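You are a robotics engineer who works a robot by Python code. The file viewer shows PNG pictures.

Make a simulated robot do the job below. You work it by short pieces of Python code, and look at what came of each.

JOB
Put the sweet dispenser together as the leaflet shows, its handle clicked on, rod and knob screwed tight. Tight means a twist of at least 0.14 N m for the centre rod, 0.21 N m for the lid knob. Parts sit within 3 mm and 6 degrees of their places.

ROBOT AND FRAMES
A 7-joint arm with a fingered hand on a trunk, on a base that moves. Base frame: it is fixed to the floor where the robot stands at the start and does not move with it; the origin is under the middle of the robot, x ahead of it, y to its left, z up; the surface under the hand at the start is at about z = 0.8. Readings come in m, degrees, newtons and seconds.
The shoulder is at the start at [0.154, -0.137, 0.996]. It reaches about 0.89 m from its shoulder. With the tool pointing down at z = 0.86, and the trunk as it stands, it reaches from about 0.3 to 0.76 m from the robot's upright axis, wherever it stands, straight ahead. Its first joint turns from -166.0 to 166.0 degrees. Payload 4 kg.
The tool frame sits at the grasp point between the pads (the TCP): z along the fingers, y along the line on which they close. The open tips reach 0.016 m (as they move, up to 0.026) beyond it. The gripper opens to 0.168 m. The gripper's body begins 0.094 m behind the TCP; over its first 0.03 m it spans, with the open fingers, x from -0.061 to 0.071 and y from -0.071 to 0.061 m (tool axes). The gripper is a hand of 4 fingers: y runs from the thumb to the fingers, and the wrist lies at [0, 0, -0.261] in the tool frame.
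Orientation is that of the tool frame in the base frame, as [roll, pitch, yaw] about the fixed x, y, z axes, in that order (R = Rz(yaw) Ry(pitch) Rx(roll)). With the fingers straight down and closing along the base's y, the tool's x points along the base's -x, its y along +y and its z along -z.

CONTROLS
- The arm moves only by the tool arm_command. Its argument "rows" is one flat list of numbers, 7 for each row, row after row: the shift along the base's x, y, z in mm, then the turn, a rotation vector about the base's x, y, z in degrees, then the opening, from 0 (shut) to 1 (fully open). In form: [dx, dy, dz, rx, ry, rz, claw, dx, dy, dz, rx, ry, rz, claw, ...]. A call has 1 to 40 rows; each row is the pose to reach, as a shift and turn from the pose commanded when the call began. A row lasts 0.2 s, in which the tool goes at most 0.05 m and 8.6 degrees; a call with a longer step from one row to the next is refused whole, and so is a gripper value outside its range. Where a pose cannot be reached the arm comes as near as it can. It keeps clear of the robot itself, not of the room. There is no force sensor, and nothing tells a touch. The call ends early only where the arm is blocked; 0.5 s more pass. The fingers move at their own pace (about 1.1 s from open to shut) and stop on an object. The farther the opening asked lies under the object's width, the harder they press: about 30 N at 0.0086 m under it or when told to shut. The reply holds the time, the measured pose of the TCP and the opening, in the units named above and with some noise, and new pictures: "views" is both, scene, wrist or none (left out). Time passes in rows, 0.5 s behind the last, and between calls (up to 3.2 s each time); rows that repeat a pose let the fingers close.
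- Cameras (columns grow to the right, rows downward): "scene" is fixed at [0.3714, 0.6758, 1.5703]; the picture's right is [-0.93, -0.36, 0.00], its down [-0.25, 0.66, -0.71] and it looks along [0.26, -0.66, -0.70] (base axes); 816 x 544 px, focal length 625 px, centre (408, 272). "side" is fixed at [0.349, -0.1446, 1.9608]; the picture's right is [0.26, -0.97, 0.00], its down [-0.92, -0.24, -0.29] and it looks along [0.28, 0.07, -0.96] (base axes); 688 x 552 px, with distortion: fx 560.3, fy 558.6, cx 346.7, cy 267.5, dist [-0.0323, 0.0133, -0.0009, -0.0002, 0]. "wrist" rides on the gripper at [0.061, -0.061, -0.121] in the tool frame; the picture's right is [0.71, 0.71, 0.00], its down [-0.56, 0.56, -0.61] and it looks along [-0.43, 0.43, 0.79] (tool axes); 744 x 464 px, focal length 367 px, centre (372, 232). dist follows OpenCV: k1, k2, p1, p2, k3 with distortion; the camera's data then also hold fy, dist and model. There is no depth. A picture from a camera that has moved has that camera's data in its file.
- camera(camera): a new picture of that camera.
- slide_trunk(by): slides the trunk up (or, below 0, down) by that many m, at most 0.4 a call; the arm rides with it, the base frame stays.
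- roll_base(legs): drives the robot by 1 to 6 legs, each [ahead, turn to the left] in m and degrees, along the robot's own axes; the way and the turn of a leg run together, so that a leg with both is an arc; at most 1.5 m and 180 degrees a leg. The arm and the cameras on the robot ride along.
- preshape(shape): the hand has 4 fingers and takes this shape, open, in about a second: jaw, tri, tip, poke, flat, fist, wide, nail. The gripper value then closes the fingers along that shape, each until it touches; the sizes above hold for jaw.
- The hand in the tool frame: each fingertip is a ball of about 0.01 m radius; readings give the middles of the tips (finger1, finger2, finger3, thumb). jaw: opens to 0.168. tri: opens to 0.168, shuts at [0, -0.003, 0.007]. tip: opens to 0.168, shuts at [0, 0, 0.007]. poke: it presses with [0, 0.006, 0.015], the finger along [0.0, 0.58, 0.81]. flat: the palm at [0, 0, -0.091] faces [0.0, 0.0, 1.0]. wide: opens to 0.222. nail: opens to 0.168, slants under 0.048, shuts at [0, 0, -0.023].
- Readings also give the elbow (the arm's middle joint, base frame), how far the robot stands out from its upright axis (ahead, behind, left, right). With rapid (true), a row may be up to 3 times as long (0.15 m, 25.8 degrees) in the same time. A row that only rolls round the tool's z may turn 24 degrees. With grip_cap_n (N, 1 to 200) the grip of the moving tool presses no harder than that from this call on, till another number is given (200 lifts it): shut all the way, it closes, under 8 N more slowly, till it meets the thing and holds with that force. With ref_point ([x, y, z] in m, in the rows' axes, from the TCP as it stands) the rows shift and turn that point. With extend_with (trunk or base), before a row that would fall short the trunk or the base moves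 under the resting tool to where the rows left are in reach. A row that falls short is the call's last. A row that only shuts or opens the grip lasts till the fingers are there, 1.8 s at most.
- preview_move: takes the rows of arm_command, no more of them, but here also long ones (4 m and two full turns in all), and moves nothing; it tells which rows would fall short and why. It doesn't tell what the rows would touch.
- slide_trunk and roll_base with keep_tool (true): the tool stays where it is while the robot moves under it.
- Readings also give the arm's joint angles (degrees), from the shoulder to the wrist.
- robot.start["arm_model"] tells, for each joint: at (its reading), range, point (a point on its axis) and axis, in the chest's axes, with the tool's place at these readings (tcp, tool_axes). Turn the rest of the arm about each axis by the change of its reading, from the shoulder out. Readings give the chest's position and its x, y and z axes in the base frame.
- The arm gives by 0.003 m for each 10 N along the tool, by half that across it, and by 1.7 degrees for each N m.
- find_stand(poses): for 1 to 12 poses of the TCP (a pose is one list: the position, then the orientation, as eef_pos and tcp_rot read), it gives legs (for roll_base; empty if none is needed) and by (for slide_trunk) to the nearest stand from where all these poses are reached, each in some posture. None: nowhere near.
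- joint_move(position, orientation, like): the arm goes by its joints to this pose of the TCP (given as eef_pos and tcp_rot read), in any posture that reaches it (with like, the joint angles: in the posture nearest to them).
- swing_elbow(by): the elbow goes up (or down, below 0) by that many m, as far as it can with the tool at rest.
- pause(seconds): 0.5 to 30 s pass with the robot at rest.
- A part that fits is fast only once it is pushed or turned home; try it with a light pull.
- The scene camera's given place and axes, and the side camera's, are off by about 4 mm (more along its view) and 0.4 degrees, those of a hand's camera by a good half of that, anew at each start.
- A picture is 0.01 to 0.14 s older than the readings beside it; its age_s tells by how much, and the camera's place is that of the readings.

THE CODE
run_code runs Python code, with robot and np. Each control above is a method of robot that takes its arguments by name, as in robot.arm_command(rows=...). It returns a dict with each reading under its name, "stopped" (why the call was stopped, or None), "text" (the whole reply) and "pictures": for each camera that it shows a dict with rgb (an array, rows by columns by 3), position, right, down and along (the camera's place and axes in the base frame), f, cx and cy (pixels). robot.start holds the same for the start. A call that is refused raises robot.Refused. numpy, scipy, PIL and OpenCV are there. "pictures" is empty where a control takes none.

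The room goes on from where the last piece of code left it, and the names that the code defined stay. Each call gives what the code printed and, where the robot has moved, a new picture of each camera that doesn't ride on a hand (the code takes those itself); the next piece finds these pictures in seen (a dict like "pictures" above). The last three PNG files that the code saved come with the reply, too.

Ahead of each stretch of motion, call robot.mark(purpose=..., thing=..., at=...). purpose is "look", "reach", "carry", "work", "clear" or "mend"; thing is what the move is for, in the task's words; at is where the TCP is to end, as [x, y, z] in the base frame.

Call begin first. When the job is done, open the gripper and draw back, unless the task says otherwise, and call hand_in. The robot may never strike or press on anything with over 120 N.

Request:
begin()

```text
The code runs in /workdir/runs/start0.
clock: 0.0
eef_pos: [0.3982, -0.302, 1.1154]
tcp_rot: [180.0, 0.0, 179.9]
opening: 0.1681
shape: jaw
fingertips: [[0.093, 0.0, 0.0071], [0.0, 0.0932, 0.0072], [-0.0931, -0.0003, 0.0065], [-0.0005, -0.0933, 0.0073]]
joint angles: [55.5, -16.4, -5.2, 95.2, -20.7, 90.0, -108.4]
elbow: [0.1633, -0.1456, 1.3382]
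trunk travel left (down, up): [-0.56, 0.03]
robot x, y, heading: [-0.0002, -0.0003, -0.2]
stands out: [0.503, 0.255, 0.267, 0.407]
chest position: [0.0006, 0.0003, 1.0756]
chest axes: [[1.0, 0.0, 0.0], [0.0, 1.0, 0.0], [0.0, 0.0, 1.0]]
at 0 s; pictures: scene, side
```

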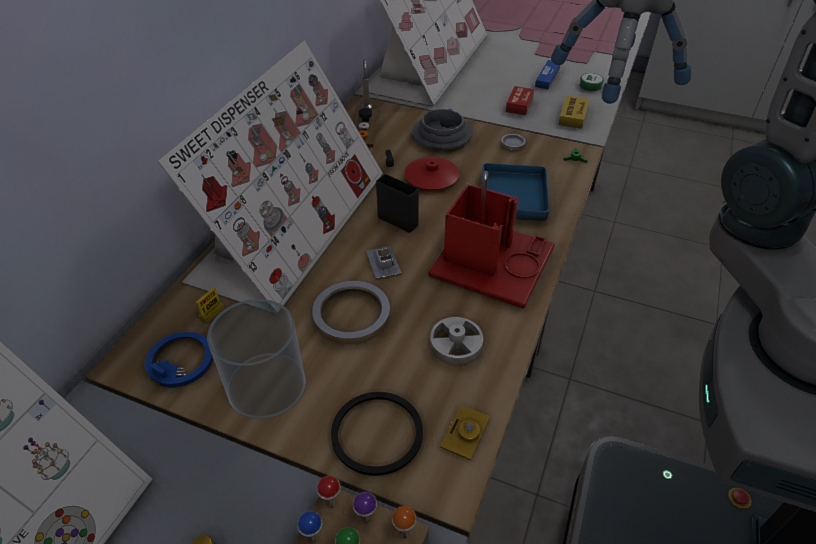

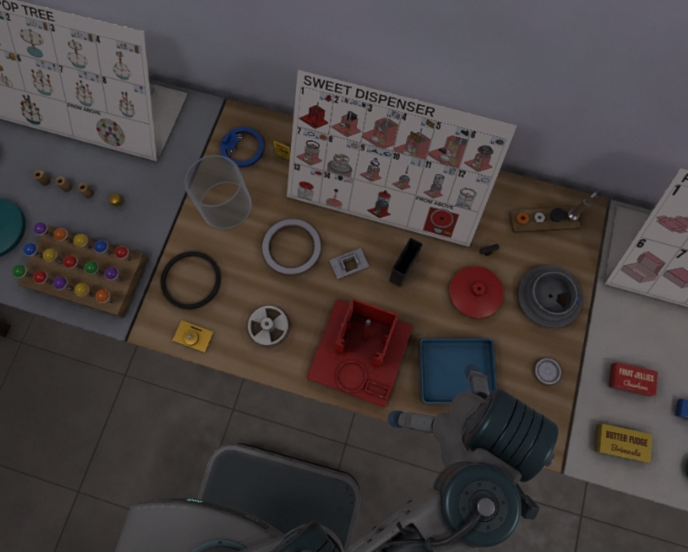

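```python
from PIL import Image
import cv2
print(robot.start.keys())
print({k:v for k,v in robot.start.items() if k not in ('pictures',)})
P=robot.start['pictures']
for k,v in P.items(): print(k,{a:b for a,b in v.items() if a!='rgb'})
def crop(img,box,s,name,gamma=0.7):
    x0,y0,x1,y1=box
    im=img[y0:y1,x0:x1].astype(np.float32)/255
    im=(np.clip(im*1.3,0,1)**gamma*255).astype(np.uint8)
    im=cv2.resize(im,None,fx=s,fy=s,interpolation=cv2.INTER_CUBIC)
    Image.fromarray(im).save(name)
crop(P['side']['rgb'],(280,60,520,250),5,'a.png')
crop(P['scene']['rgb'],(150,30,400,320),4,'b.png')
w=robot.camera(camera='wrist')
print(w['text'])
Image.fromarray(w['pictures']['wrist']['rgb']).save('c.png')
```

```text
dict_keys(['stopped', 'text', 'clock', 'eef_pos', 'tcp_rot', 'opening', 'shape', 'fingertips', 'joint angles', 'elbow', 'trunk travel left (down, up)', 'robot x, y, heading', 'stands out', 'chest position', 'chest axes', 'pictures', 'arm_model'])
{'stopped': None, 'text': 'clock: 0.0\neef_pos: [0.3982, -0.302, 1.1154]\ntcp_rot: [180.0, 0.0, 179.9]\nopening: 0.1681\nshape: jaw\nfingertips: [[0.093, 0.0, 0.0071], [0.0, 0.0932, 0.0072], [-0.0931, -0.0003, 0.0065], [-0.0005, -0.0933, 0.0073]]\njoint angles: [55.5, -16.4, -5.2, 95.2, -20.7, 90.0, -108.4]\nelbow: [0.1633, -0.1456, 1.3382]\ntrunk travel left (down, up): [-0.56, 0.03]\nrobot x, y, heading: [-0.0002, -0.0003, -0.2]\nstands out: [0.503, 0.255, 0.267, 0.407]\nchest position: [0.0006, 0.0003, 1.0756]\nchest axes: [[1.0, 0.0, 0.0], [0.0, 1.0, 0.0], [0.0, 0.0, 1.0]]', 'clock': 0.0, 'eef_pos': [0.3982, -0.302, 1.1154], 'tcp_rot': [180.0, 0.0, 179.9], 'opening': 0.1681, 'shape': 'jaw', 'fingertips': [[0.093, 0.0, 0.0071], [0.0, 0.0932, 0.0072], [-0.0931, -0.0003, 0.0065], [-0.0005, -0.0933, 0.0073]], 'joint angles':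 [55.5, -16.4, -5.2, 95.2, -20.7, 90.0, -108.4], 'elbow': [0.1633, -0.1456, 1.3382], 'trunk travel left (down, up)': [-0.56, 0.03], 'robot x, y, heading': [-0.0002, -0.0003, -0.2], 'stands out': [0.503, 0.255, 0.267, 0.407], 'chest position': [0.0006, 0.0003, 1.0756], 'chest axes': [[1.0, 0.0, 0.0], [0.0, 1.0, 0.0], [0.0, 0.0, 1.0]], 'arm_model': {'at': [55.53, -16.37, -5.18, 95.18, -20.72, 90.0, -108.44], 'range': [[-164.0, 164.0], [-135.0, 135.0], [-84.0, 118.0], [2.0, 147.0], [-84.0, 84.0], [-115.0, 115.0], [-172.0, 172.0]], 'point': [[0.06, 0.0, -0.1597], [0.154, -0.1368, -0.0797], [0.154, -0.1368, 0.0001], [0.1634, -0.1444, 0.2645], [0.3274, -0.278, 0.3005], [0.3984, -0.3017, 0.3005], [0.3984, -0.3017, 0.2305]], 'axis': [[0.0, 0.0, -1.0], [0.0, 0.0, -1.0], [0.6315, 0.7754, 0.0], [0.6315, 0.7754, 0.0], [0.0, 0.0, -1.0], [0.3163, 0.9486, 0.0], [0.0, -0.0001, -1.0]], 'slides': [False, False, False, False, False, False, False], 'tcp': [0.3984, -0.3017, 0.0397], 'tool_axes': [[-1.0, 0.0, 0.0], [0.0, 1.0, -0.0001], [0.0, -0.0001, -1.0]]}}
scene {'position': array([0.3714, 0.6758, 1.5703]), 'right': array([-0.9335, -0.3585,  0.    ]), 'down': array([-0.252 ,  0.6561, -0.7114]), 'along': array([ 0.2551, -0.6641, -0.7028]), 'f': 625.0, 'cx': 408.0, 'cy': 272.0, 'age_s': 0.016}
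wrist {'position': array([ 0.3377, -0.3617,  1.2366]), 'right': array([-7.066e-01,  7.076e-01, -5.000e-04]), 'down': array([0.5587, 0.5584, 0.6133]), 'along': array([ 0.4343,  0.4329, -0.7899]), 'f': 367.3, 'cx': 372.0, 'cy': 232.0, 'age_s': 0.026}
side {'position': array([ 0.349 , -0.1446,  1.9608]), 'right': array([ 0.2562, -0.9666,  0.    ]), 'down': array([-0.9244, -0.245 , -0.2924]), 'along': array([ 0.2826,  0.0749, -0.9563]), 'f': 560.3, 'cx': 346.7, 'cy': 267.5, 'fy': 558.6, 'dist': array([-0.0323,  0.0133, -0.0009, -0.0002,  0.    ]), 'model': 'radial', 'age_s': 0.041}
taken
at 0 s; pictures: a.png, b.png, c.png
```

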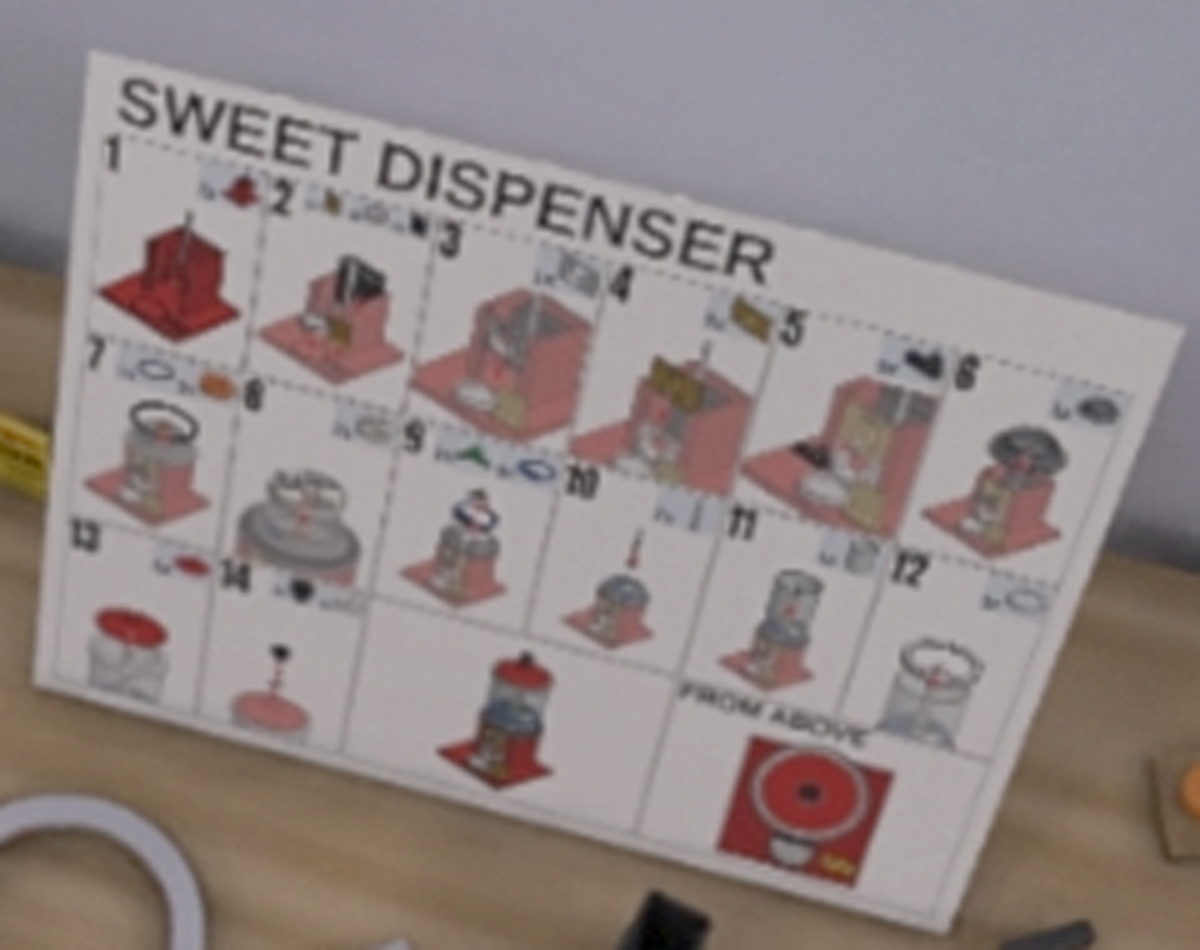

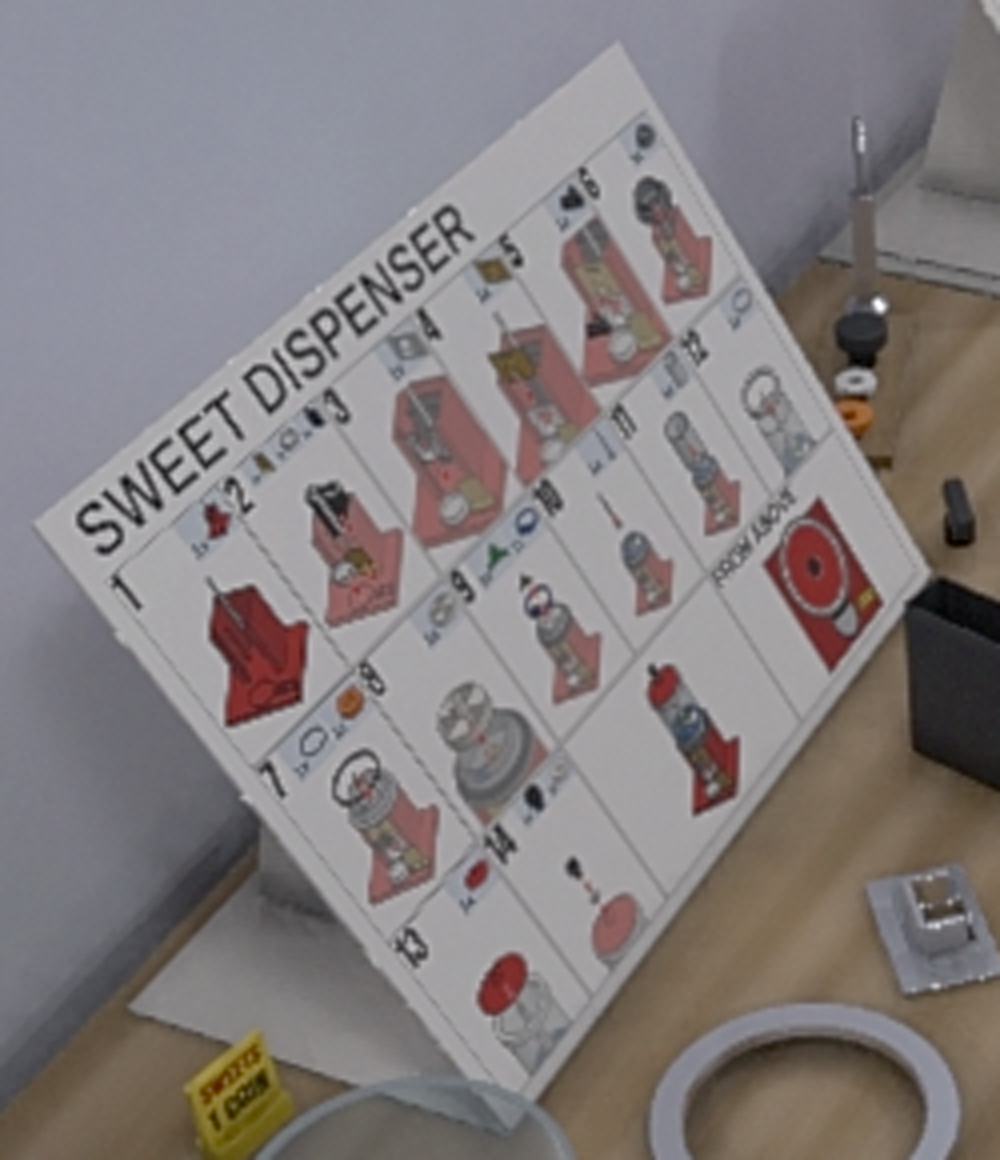

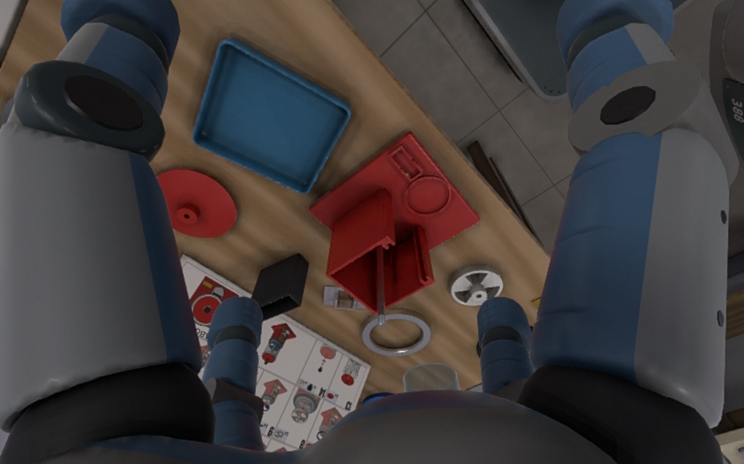

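```python
def avg(cam,n=8):
    ims=[];p=None
    for i in range(n):
        p=robot.camera(camera=cam)['pictures'][cam]; ims.append(p['rgb'].astype(np.float32))
    p=dict(p); p['rgb']=np.mean(ims,0); return p
S0=avg('scene',12); T0=avg('side',12); W0=avg('wrist',8)
def crop(img,box,s,name,gamma=0.7,gain=1.3,grid=None):
    x0,y0,x1,y1=box
    im=img[y0:y1,x0:x1].astype(np.float32)/255
    im=cv2.resize(im,None,fx=s,fy=s,interpolation=cv2.INTER_CUBIC)
    im=(np.clip(im*gain,0,1)**gamma*255).astype(np.uint8)
    im=np.ascontiguousarray(im)
    if grid:
        for x in range((x0//grid+1)*grid,x1,grid):
            X=int((x-x0+0.5)*s); cv2.line(im,(X,0),(X,8),(255,255,0),1); cv2.putText(im,str(x),(X-12,20),cv2.FONT_HERSHEY_SIMPLEX,0.4,(255,255,0),1)
        for y in range((y0//grid+1)*grid,y1,grid):
            Y=int((y-y0+0.5)*s); cv2.line(im,(0,Y),(8,Y),(255,255,0),1); cv2.putText(im,str(y),(10,Y+4),cv2.FONT_HERSHEY_SIMPLEX,0.4,(255,255,0),1)
    if name: Image.fromarray(im).save(name)
    return im
crop(S0['rgb'],(340,40,620,320),4,'a.png',grid=20)
crop(S0['rgb'],(130,230,510,490),3.5,'b.png',grid=20)
crop(T0['rgb'],(150,110,610,420),3,'c.png',grid=20)
```

```text
at 0 s; pictures: a.png, b.png, c.png
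```

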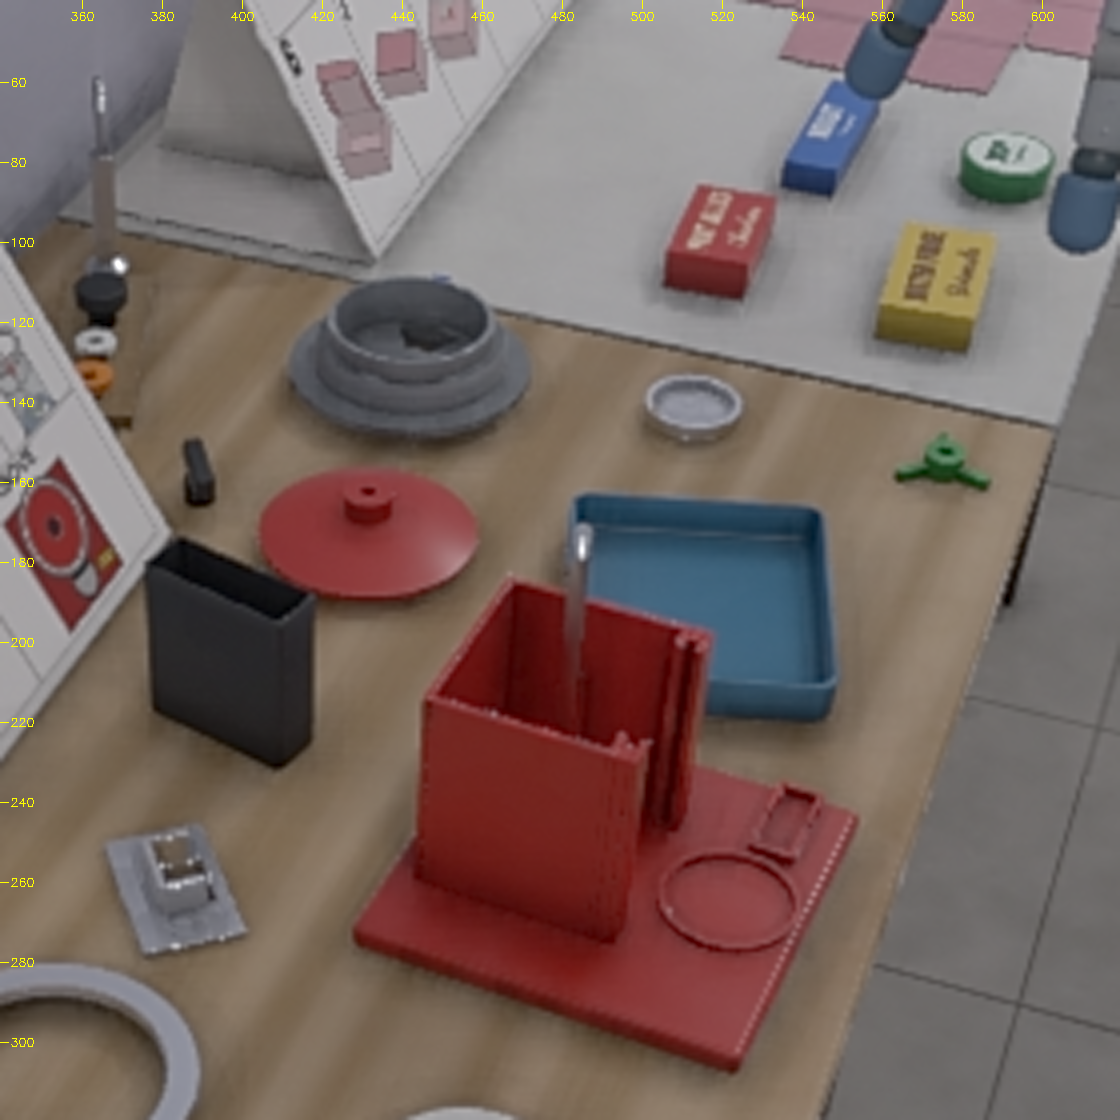

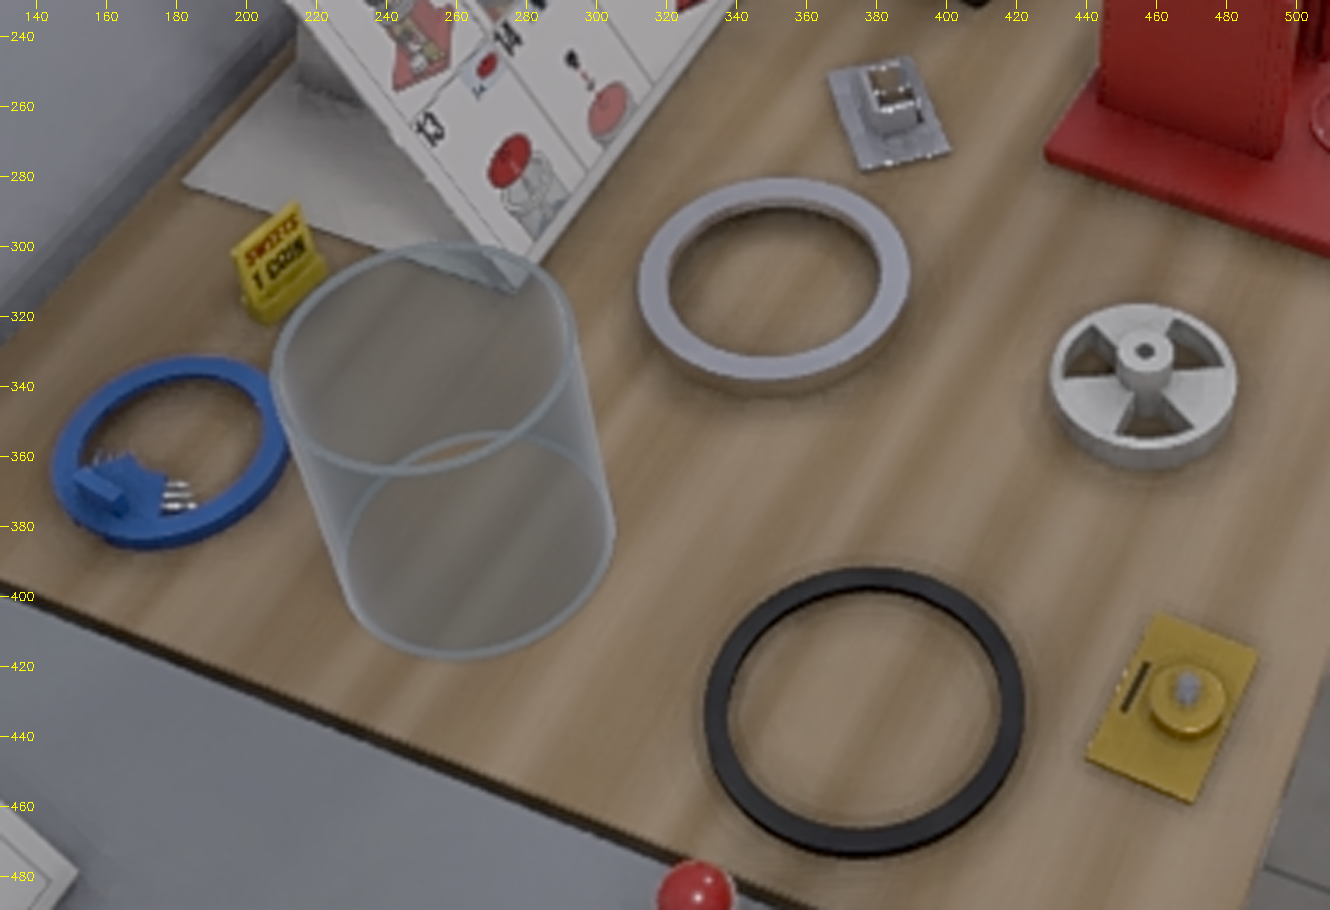

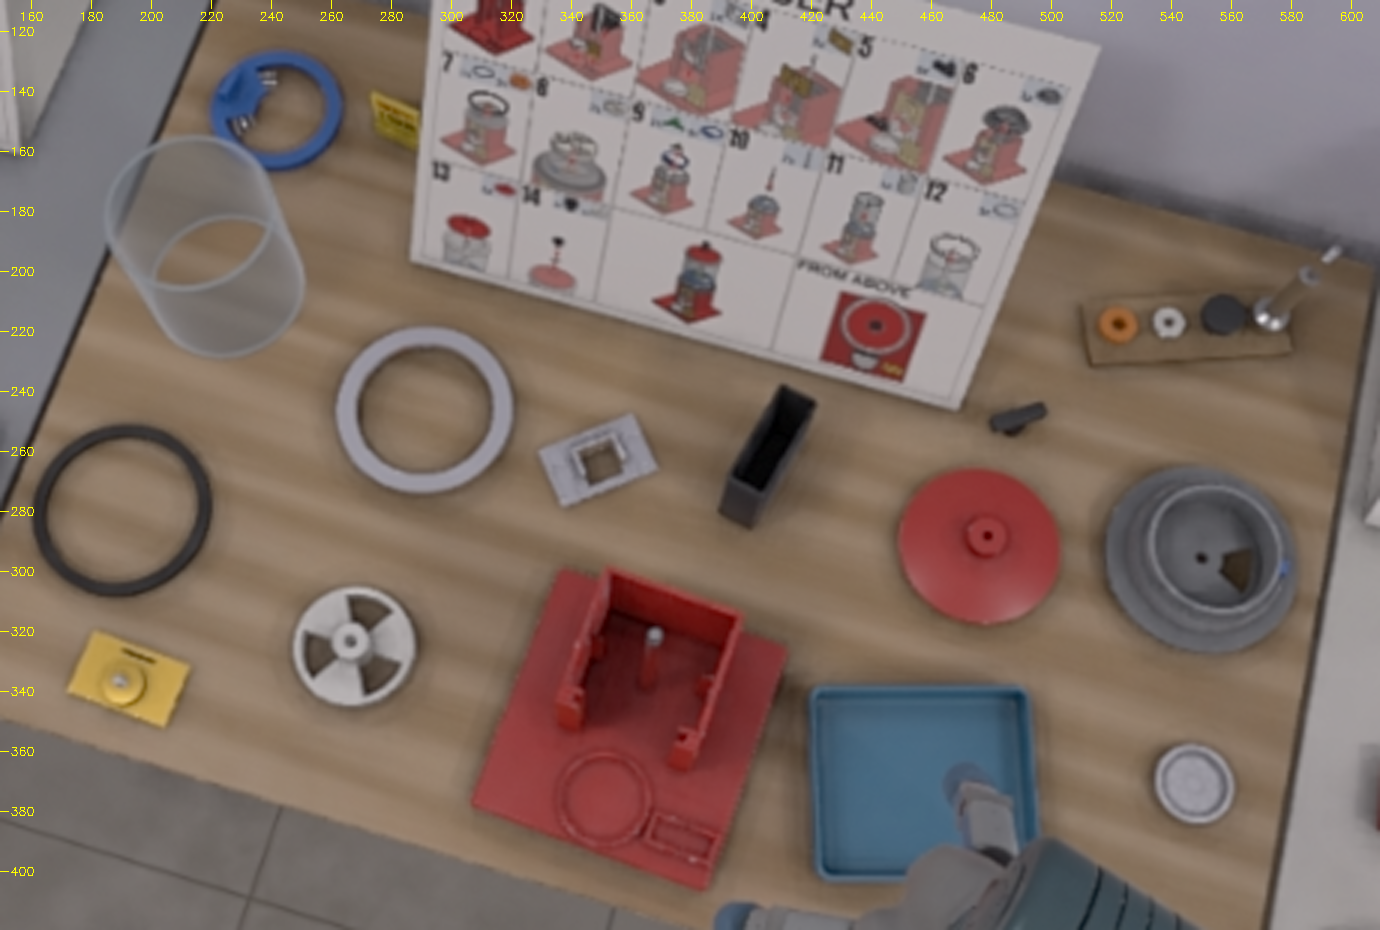

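```python
from scipy.spatial.transform import Rotation as Rot
from scipy.optimize import least_squares
def camR(p):
    R=np.array([p['right'],p['down'],p['along']],float)
    U,_,Vt=np.linalg.svd(R); return U@Vt
def proj(p,X):
    X=np.asarray(X,float); q=(X-p['position'])@camR(p).T
    x=q[...,0]/q[...,2]; y=q[...,1]/q[...,2]
    if 'dist' in p:
        k1,k2,p1,p2,k3=p['dist']; r2=x*x+y*y; d=1+k1*r2+k2*r2*r2+k3*r2**3
        x,y=x*d+2*p1*x*y+p2*(r2+2*x*x), y*d+p1*(r2+2*y*y)+2*p2*x*y
    return np.stack([p['f']*x+p['cx']-0.5,p.get('fy',p['f'])*y+p['cy']-0.5],-1)
def ray(p,uv):
    uv=np.asarray(uv,float)
    x=(uv[...,0]+0.5-p['cx'])/p['f']; y=(uv[...,1]+0.5-p['cy'])/p.get('fy',p['f'])
    if 'dist' in p:
        k1,k2,p1,p2,k3=p['dist']; x0,y0=x,y
        for i in range(10):
            r2=x*x+y*y; d=1+k1*r2+k2*r2*r2+k3*r2**3
            x,y=(x0-2*p1*x*y-p2*(r2+2*x*x))/d,(y0-p1*(r2+2*y*y)-2*p2*x*y)/d
    v=np.stack([x,y,np.ones_like(x)],-1)@camR(p)
    return v/np.linalg.norm(v,axis=-1,keepdims=True)
def onz(p,uv,z):
    d=ray(p,uv); t=(z-p['position'][2])/d[...,2]; return p['position']+d*np.asarray(t)[...,None]
def tri(*obs):
    A=np.zeros((3,3));b=np.zeros(3)
    for p,uv in obs:
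        d=ray(p,uv);M=np.eye(3)-np.outer(d,d);A+=M;b+=M@p['position']
    X=np.linalg.solve(A,b)
    return X.round(4),[ (proj(p,X)-np.array(uv)).round(1).tolist() for p,uv in obs]
def plane_view(p,O,ex,ey,w,h,res):
    u,v=np.meshgrid((np.arange(int(w/res))+.5)*res,(np.arange(int(h/res))+.5)*res)
    X=np.asarray(O)+u[...,None]*np.asarray(ex)+v[...,None]*np.asarray(ey)
    uv=proj(p,X).astype(np.float32)
    return cv2.remap(p['rgb'].astype(np.float32),uv[...,0],uv[...,1],cv2.INTER_CUBIC)
def tone(im,gain=1.3,gamma=0.7): return np.ascontiguousarray((np.clip(im/255*gain,0,1)**gamma*255).astype(np.uint8))
def ortho(p,x0,x1,y0,y1,z,res,name=None,step=0.05,gain=1.3,gamma=0.7,lines=False):
    im=tone(plane_view(p,[x1,y1,z],[0,-1,0],[-1,0,0],y1-y0,x1-x0,res),gain,gamma)
    for x in np.arange(np.ceil(x0/step)*step,x1,step):
        Y=int((x1-x)/res); cv2.line(im,(0,Y),(im.shape[1] if lines else 8,Y),(255,255,0),1); cv2.putText(im,'%.3f'%x,(10,Y+4),0,0.4,(255,255,0),1)
    for y in np.arange(np.ceil(y0/step)*step,y1,step):
        X=int((y1-y)/res); cv2.line(im,(X,0),(X,im.shape[0] if lines else 8),(255,255,0),1); cv2.putText(im,'%.3f'%y,(X-15,20),0,0.4,(255,255,0),1)
    if name: Image.fromarray(im).save(name)
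    return im
def c(box0,s,X,Y): return (box0[0]+X/s-0.5,box0[1]+Y/s-0.5)
A=lambda X,Y:c((340,40),4,X,Y); B=lambda X,Y:c((130,230),3.5,X,Y); C=lambda X,Y:c((150,110),3,X,Y)
pts={'baseFL':(A(738,1057),C(473,802)),'baseFR':(A(858,818),C(707,888)),'baseBL':(A(355,930),C(560,570)),
'wallBL':(A(427,695),C(608,568)),'wallBR':(A(513,578),C(744,613)),'spindle':(A(583,530),C(655,635)),
'lidtop':(A(368,492),C(987,535)),'wheeltop':(B(1145,351),C(350,641)),'goldpin':(B(1187,680),C(120,681)),
'gold1':(B(1087,755),C(96,631)),'gold2':(B(1192,800),C(68,689)),'gold3':(B(1258,652),C(166,726)),'gold4':(B(1160,614),C(190,666)),
'rodtop':(A(99,78),C(1338,250)),'leafBL':(B(518,290),C(411,260)),'leafBR':(A(175,535),C(960,408)),
'leafTL':(c((150,30),4,35,523),c((280,60),5,90,50)),'leafTR':(c((150,30),4,617,42),c((280,60),5,1185,328)),
'knob':(A(101,290),C(1222,314)),'washer':(A(96,341),C(1169,322)),'orange':(A(93,374),C(1118,323)),
'dish':(A(693,403),C(1195,783)),'box1':(A(146,562),C(783,386)),'box2':(A(177,537),C(816,402))}
PT={}
for k,(a,b) in pts.items():
    PT[k],e=tri((S0,a),(T0,b)); print(k,PT[k],e)
ortho(T0,0.3,0.95,-0.6,0.4,0.8,0.0007,'a.png')
TL,TR,BL,BR=[PT['leaf'+k] for k in('TL','TR','BL','BR')]
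ex=(TR-TL);w=np.linalg.norm(ex);ex/=w;ey=BL-TL;h=np.linalg.norm(ey);ey/=h
print(w,h,ex,ey)
Image.fromarray(tone(plane_view(T0,TL,ex,ey,w,h,0.0003))).save('b.png')
Image.fromarray(tone(plane_view(S0,TL,ex,ey,w,h,0.0003))).save('c.png')
```

```text
baseFL [ 0.4418 -0.0381  0.813 ] [[-0.4, -0.1], [-0.1, 0.4]]
baseFR [ 0.4265 -0.2044  0.8097] [[-0.8, -0.2], [-0.2, 0.7]]
baseBL [ 0.6133 -0.0526  0.8119] [[-0.2, -0.1], [-0.0, 0.2]]
wallBL [ 0.598  -0.0904  0.9179] [[-0.2, -0.1], [-0.0, 0.2]]
wallBR [ 0.5904 -0.1811  0.9167] [[-1.0, -0.4], [-0.2, 0.9]]
spindle [ 0.5495 -0.131   0.9854] [[-0.3, -0.1], [-0.0, 0.2]]
lidtop [ 0.7081 -0.3348  0.8323] [[-0.5, -0.2], [-0.1, 0.5]]
wheeltop [0.5235 0.0709 0.8332] [[-0.3, -0.1], [-0.1, 0.2]]
goldpin [0.4583 0.2165 0.8242] [[0.2, 0.1], [0.0, -0.1]]
gold1 [0.4882 0.2506 0.8052] [[-0.6, -0.2], [-0.1, 0.4]]
gold2 [0.4443 0.2551 0.8067] [[-0.6, -0.2], [-0.1, 0.4]]
gold3 [0.4382 0.1816 0.8043] [[-0.2, -0.1], [-0.0, 0.2]]
gold4 [0.4814 0.1789 0.8047] [[-0.8, -0.3], [-0.2, 0.6]]
rodtop [ 0.9284 -0.5072  0.9383] [[-0.4, -0.2], [-0.1, 0.5]]
leafBL [0.8152 0.1176 0.8055] [[-1.1, -0.5], [-0.1, 0.8]]
leafBR [ 0.8043 -0.3025  0.8036] [[-1.4, -0.6], [-0.2, 1.5]]
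leafTL [0.9658 0.1136 1.0632] [[-1.3, -0.7], [0.1, 1.1]]
leafTR [ 0.9554 -0.3055  1.0622] [[-0.6, -0.4], [-0.0, 0.7]]
knob [ 0.9163 -0.4695  0.8309] [[-0.4, -0.2], [-0.1, 0.5]]
washer [ 0.9053 -0.4358  0.8195] [[-0.5, -0.2], [-0.1, 0.6]]
orange [ 0.8916 -0.3988  0.8236] [[-1.0, -0.5], [-0.1, 1.1]]
dish [ 0.5794 -0.5097  0.8095] [[-0.3, -0.1], [-0.1, 0.4]]
box1 [ 0.7589 -0.1714  0.887 ] [[-0.3, -0.1], [-0.0, 0.2]]
box2 [ 0.7537 -0.1956  0.8859] [[-0.3, -0.1], [-0.0, 0.3]]
0.4192302112205179 0.29850569508805014 [-0.02480737 -0.9996894  -0.00238532] [-0.50451299  0.01340008 -0.86330011]
at 0 s; pictures: a.png, b.png, c.png
```

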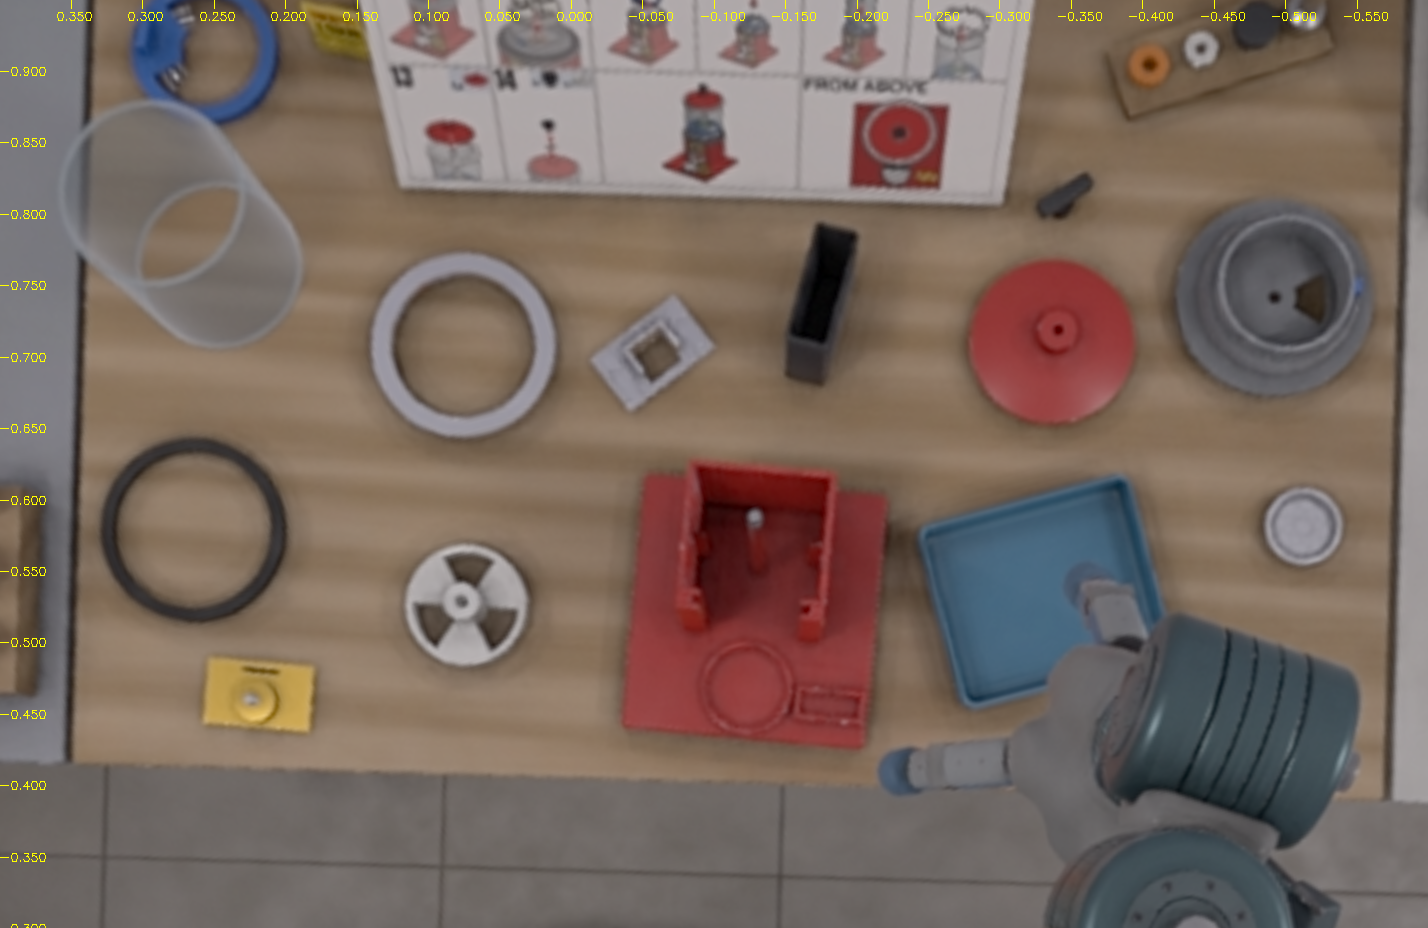

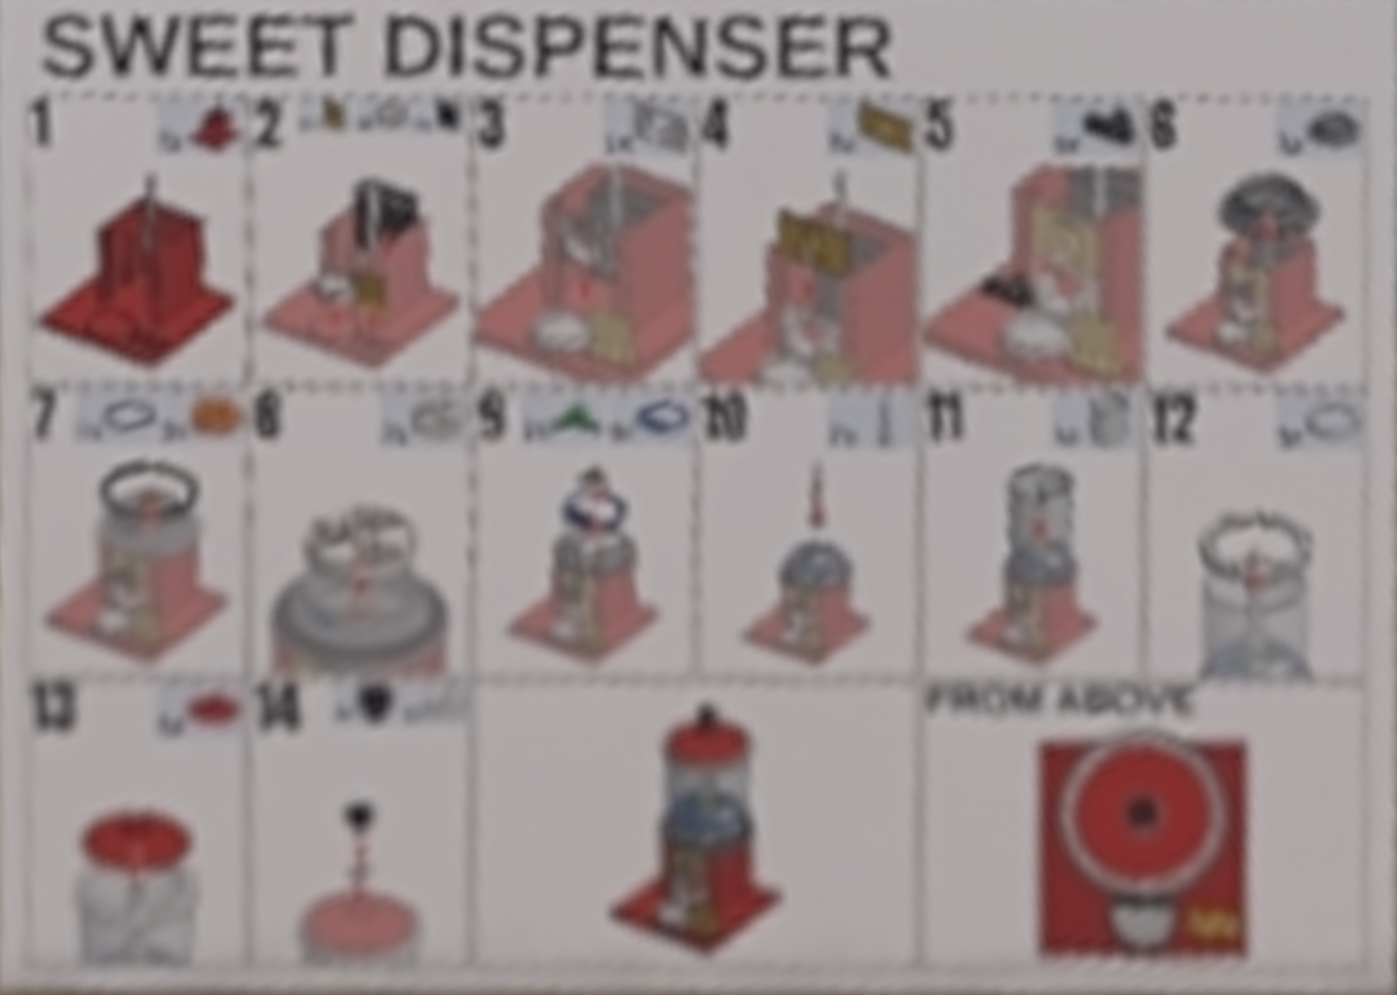

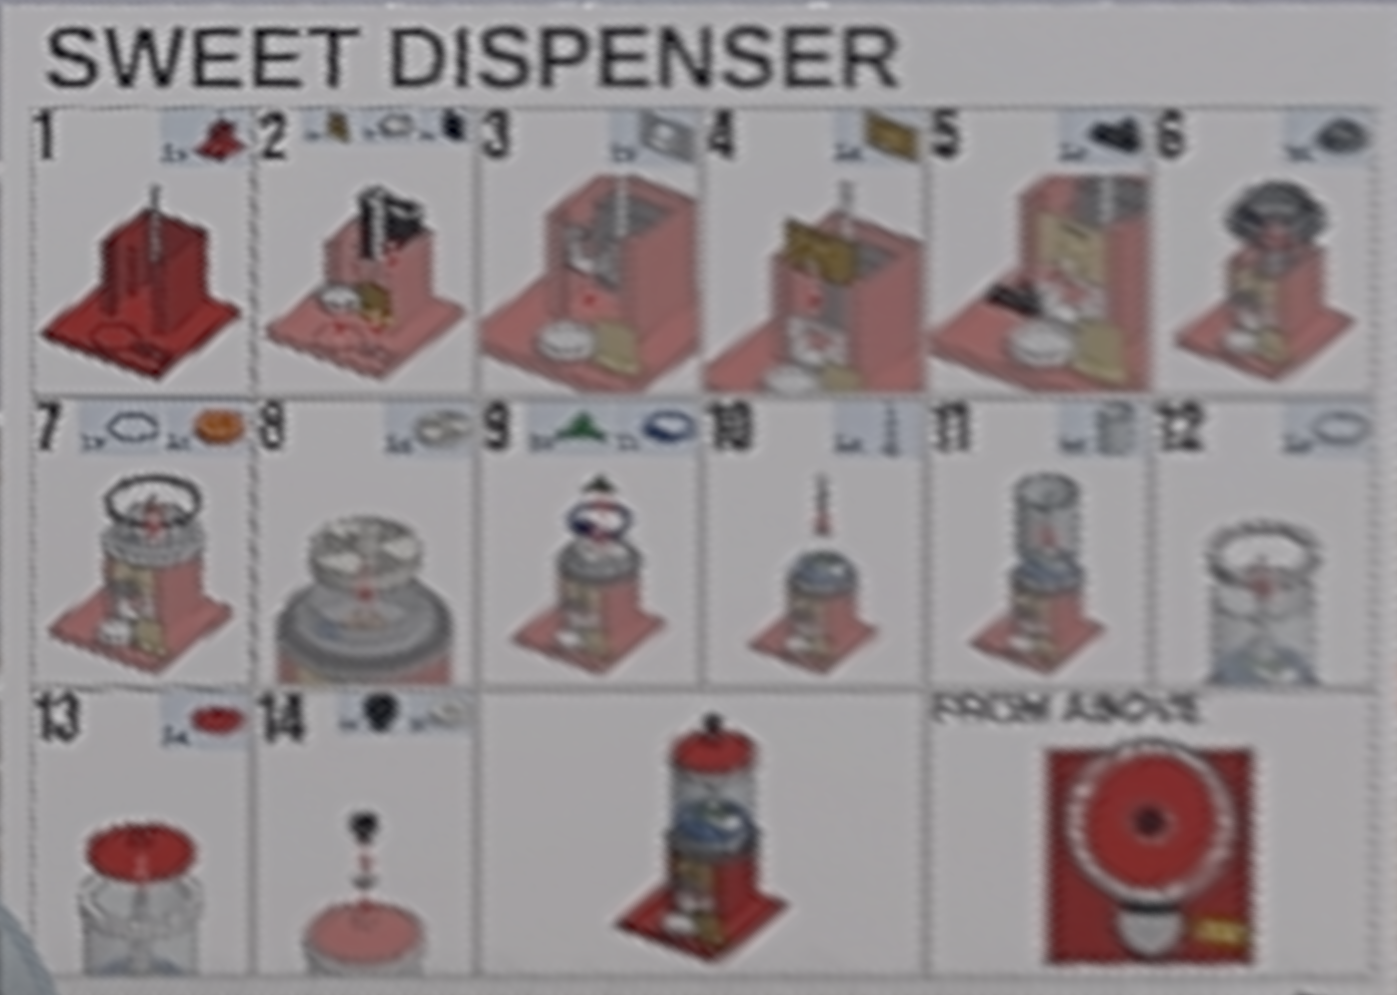

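```python
AM=robot.start['arm_model']
def fk(q,chest=(0,0,1.0756),head=0,all=False):
    R=np.eye(3);t=np.zeros(3);pts=[]
    for i in range(7):
        a=np.array(AM['axis'][i],float);a/=np.linalg.norm(a);p=np.array(AM['point'][i])
        pts.append(R@p+t)
        Ri=Rot.from_rotvec(a*np.radians(q[i]-AM['at'][i])).as_matrix()
        t=t+R@(p-Ri@p);R=R@Ri
    H=Rot.from_euler('z',head,degrees=True).as_matrix()
    pos=H@(R@np.array(AM['tcp'])+t)+chest; Rt=H@R@np.array(AM['tool_axes']).T
    if all: return pos,Rt,[H@p+chest for p in pts]
    return pos,Rt
print(fk([0]*7,all=True))
crop(S0['rgb'],(520,0,816,300),4,'a.png',grid=20)
crop(S0['rgb'],(460,240,816,544),3,'b.png',grid=20,gain=1.8)
crop(T0['rgb'],(0,330,688,552),2,'c.png',grid=20,gain=1.5)
for uv in [(535,375),(540,335),(592,192)]: print(onz(S0,uv,0.0))
print(onz(W0,(525,225),0))
import os; print(os.getcwd())
```

```text
(array([2.25867425e-01, 4.11642680e-05, 1.88510998e+00]), array([[ 6.78051976e-06, -1.00000000e+00, -3.16317839e-05],
       [ 9.99999995e-01,  6.78373074e-06, -1.01511284e-04],
       [ 1.01511498e-04, -3.16310954e-05,  9.99999999e-01]]), [array([0.06  , 0.    , 0.9159]), array([2.25982635e-01, 7.03968292e-05, 9.95900000e-01]), array([2.25982635e-01, 7.03968292e-05, 1.07570000e+00]), array([2.61892541e-01, 1.13453581e-04, 1.33792883e+00]), array([2.25892541e-01, 8.60165431e-05, 1.54945887e+00]), array([2.25892541e-01, 6.09977083e-05, 1.62430998e+00]), array([2.25892541e-01, 6.05324913e-05, 1.69430998e+00])])
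[ 0.41522486 -0.52705088  0.        ]
[ 0.4353407  -0.68858758  0.        ]
[ 0.40100386 -1.5127332   0.        ]
[0.53699959 0.7480671  0.        ]
/workdir/runs/start0
at 0 s; pictures: a.png, b.png, c.png
```

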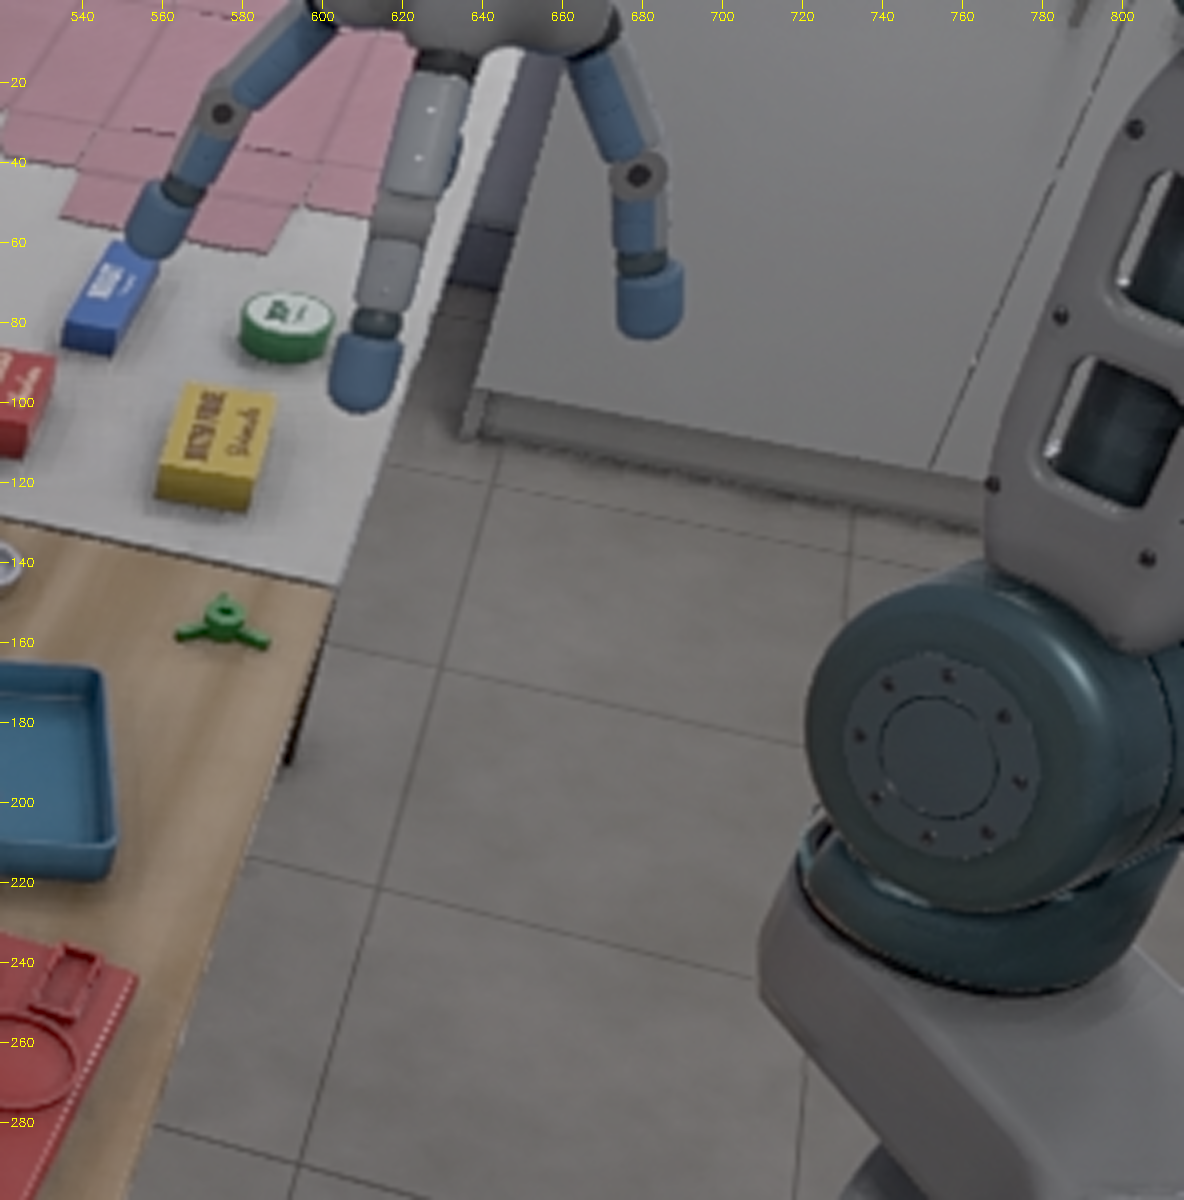

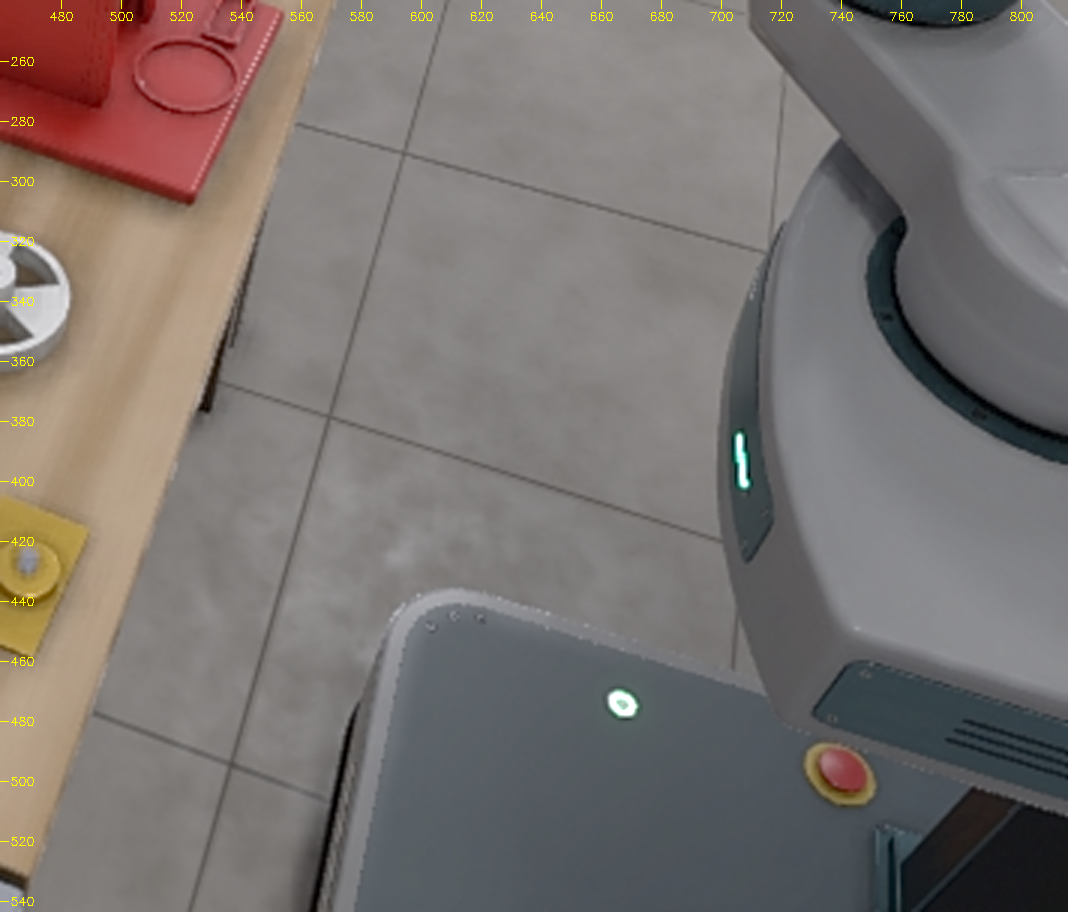

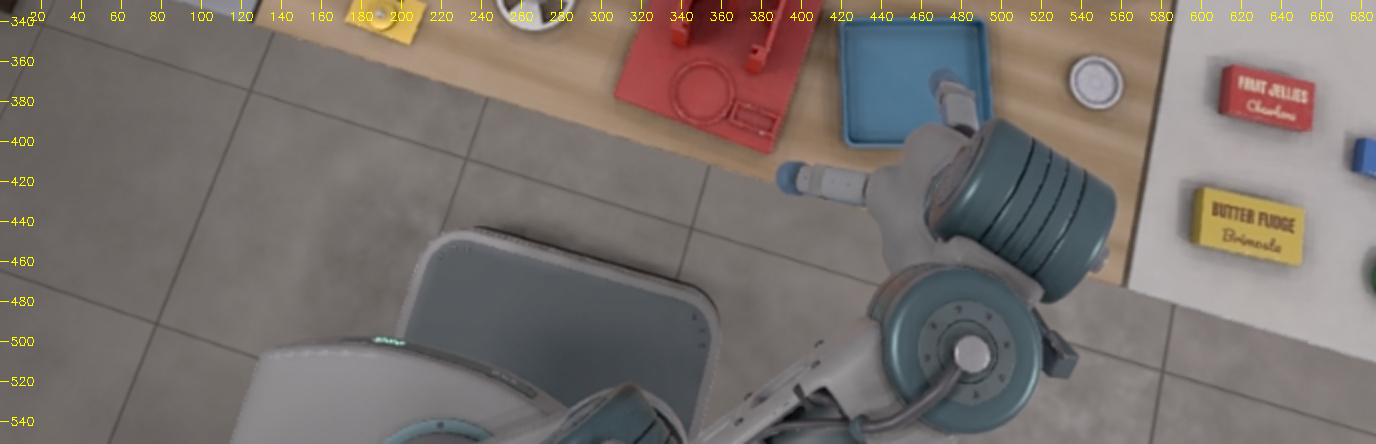

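```python
def onplane(p,uv,O,n):
    d=ray(p,uv); n=np.asarray(n,float); t=((np.asarray(O)-p['position'])@n)/(d@n); return p['position']+d*t
tcp=np.array([0.3984,-0.3017,1.1153])
D=lambda X,Y:c((520,0),4,X,Y)
for nm,uv in dict(mid1=D(222,113),dist1=D(183,188),tip1=D(153,232),kn1=D(325,10),mid3=D(639,175),dist3=D(641,262),tip3=D(649,308),kn3=D(592,35)).items():
    off=0.009 if 'mid' in nm else 0
    print(nm,(onplane(S0,uv,tcp+[0,off,0],[0,1,0])-tcp).round(4))
print('light',tri((S0,(707,393)),(T0,(193,500))))
print('trunk corner',tri((S0,c((460,240),3,850,630)),(T0,c((0,330),2,262,355))))
print('base',tri((S0,c((460,240),3,415,597)),(T0,c((0,330),2,712,297))))
crop(W0['rgb'],(290,120,500,360),5,'a.png',grid=20)
crop(S0['rgb'],(420,160,570,315),7,'b.png',grid=10,gain=1.8)
crop(T0['rgb'],(295,290,425,415),9,'c.png',grid=10,gain=1.6)
```

```text
mid1 [0.0713 0.009  0.0495]
dist1 [ 0.0817 -0.      0.0143]
tip1 [ 0.0902 -0.     -0.0054]
kn1 [ 0.0424 -0.      0.089 ]
mid3 [-0.0808  0.009   0.0501]
dist3 [-0.0914  0.      0.0141]
tip3 [-0.0993 -0.     -0.0031]
kn3 [-0.0514 -0.      0.0933]
light (array([0.1725, 0.0939, 0.8795]), [[0.6, 0.1], [0.2, -0.4]])
trunk corner (array([0.1389, 0.1886, 0.9116]), [[1.4, 0.4], [0.5, -0.8]])
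base (array([ 0.2387, -0.1985,  0.2653]), [[-3.6, -1.3], [-1.0, 2.9]])
at 0 s; pictures: a.png, b.png, c.png
```

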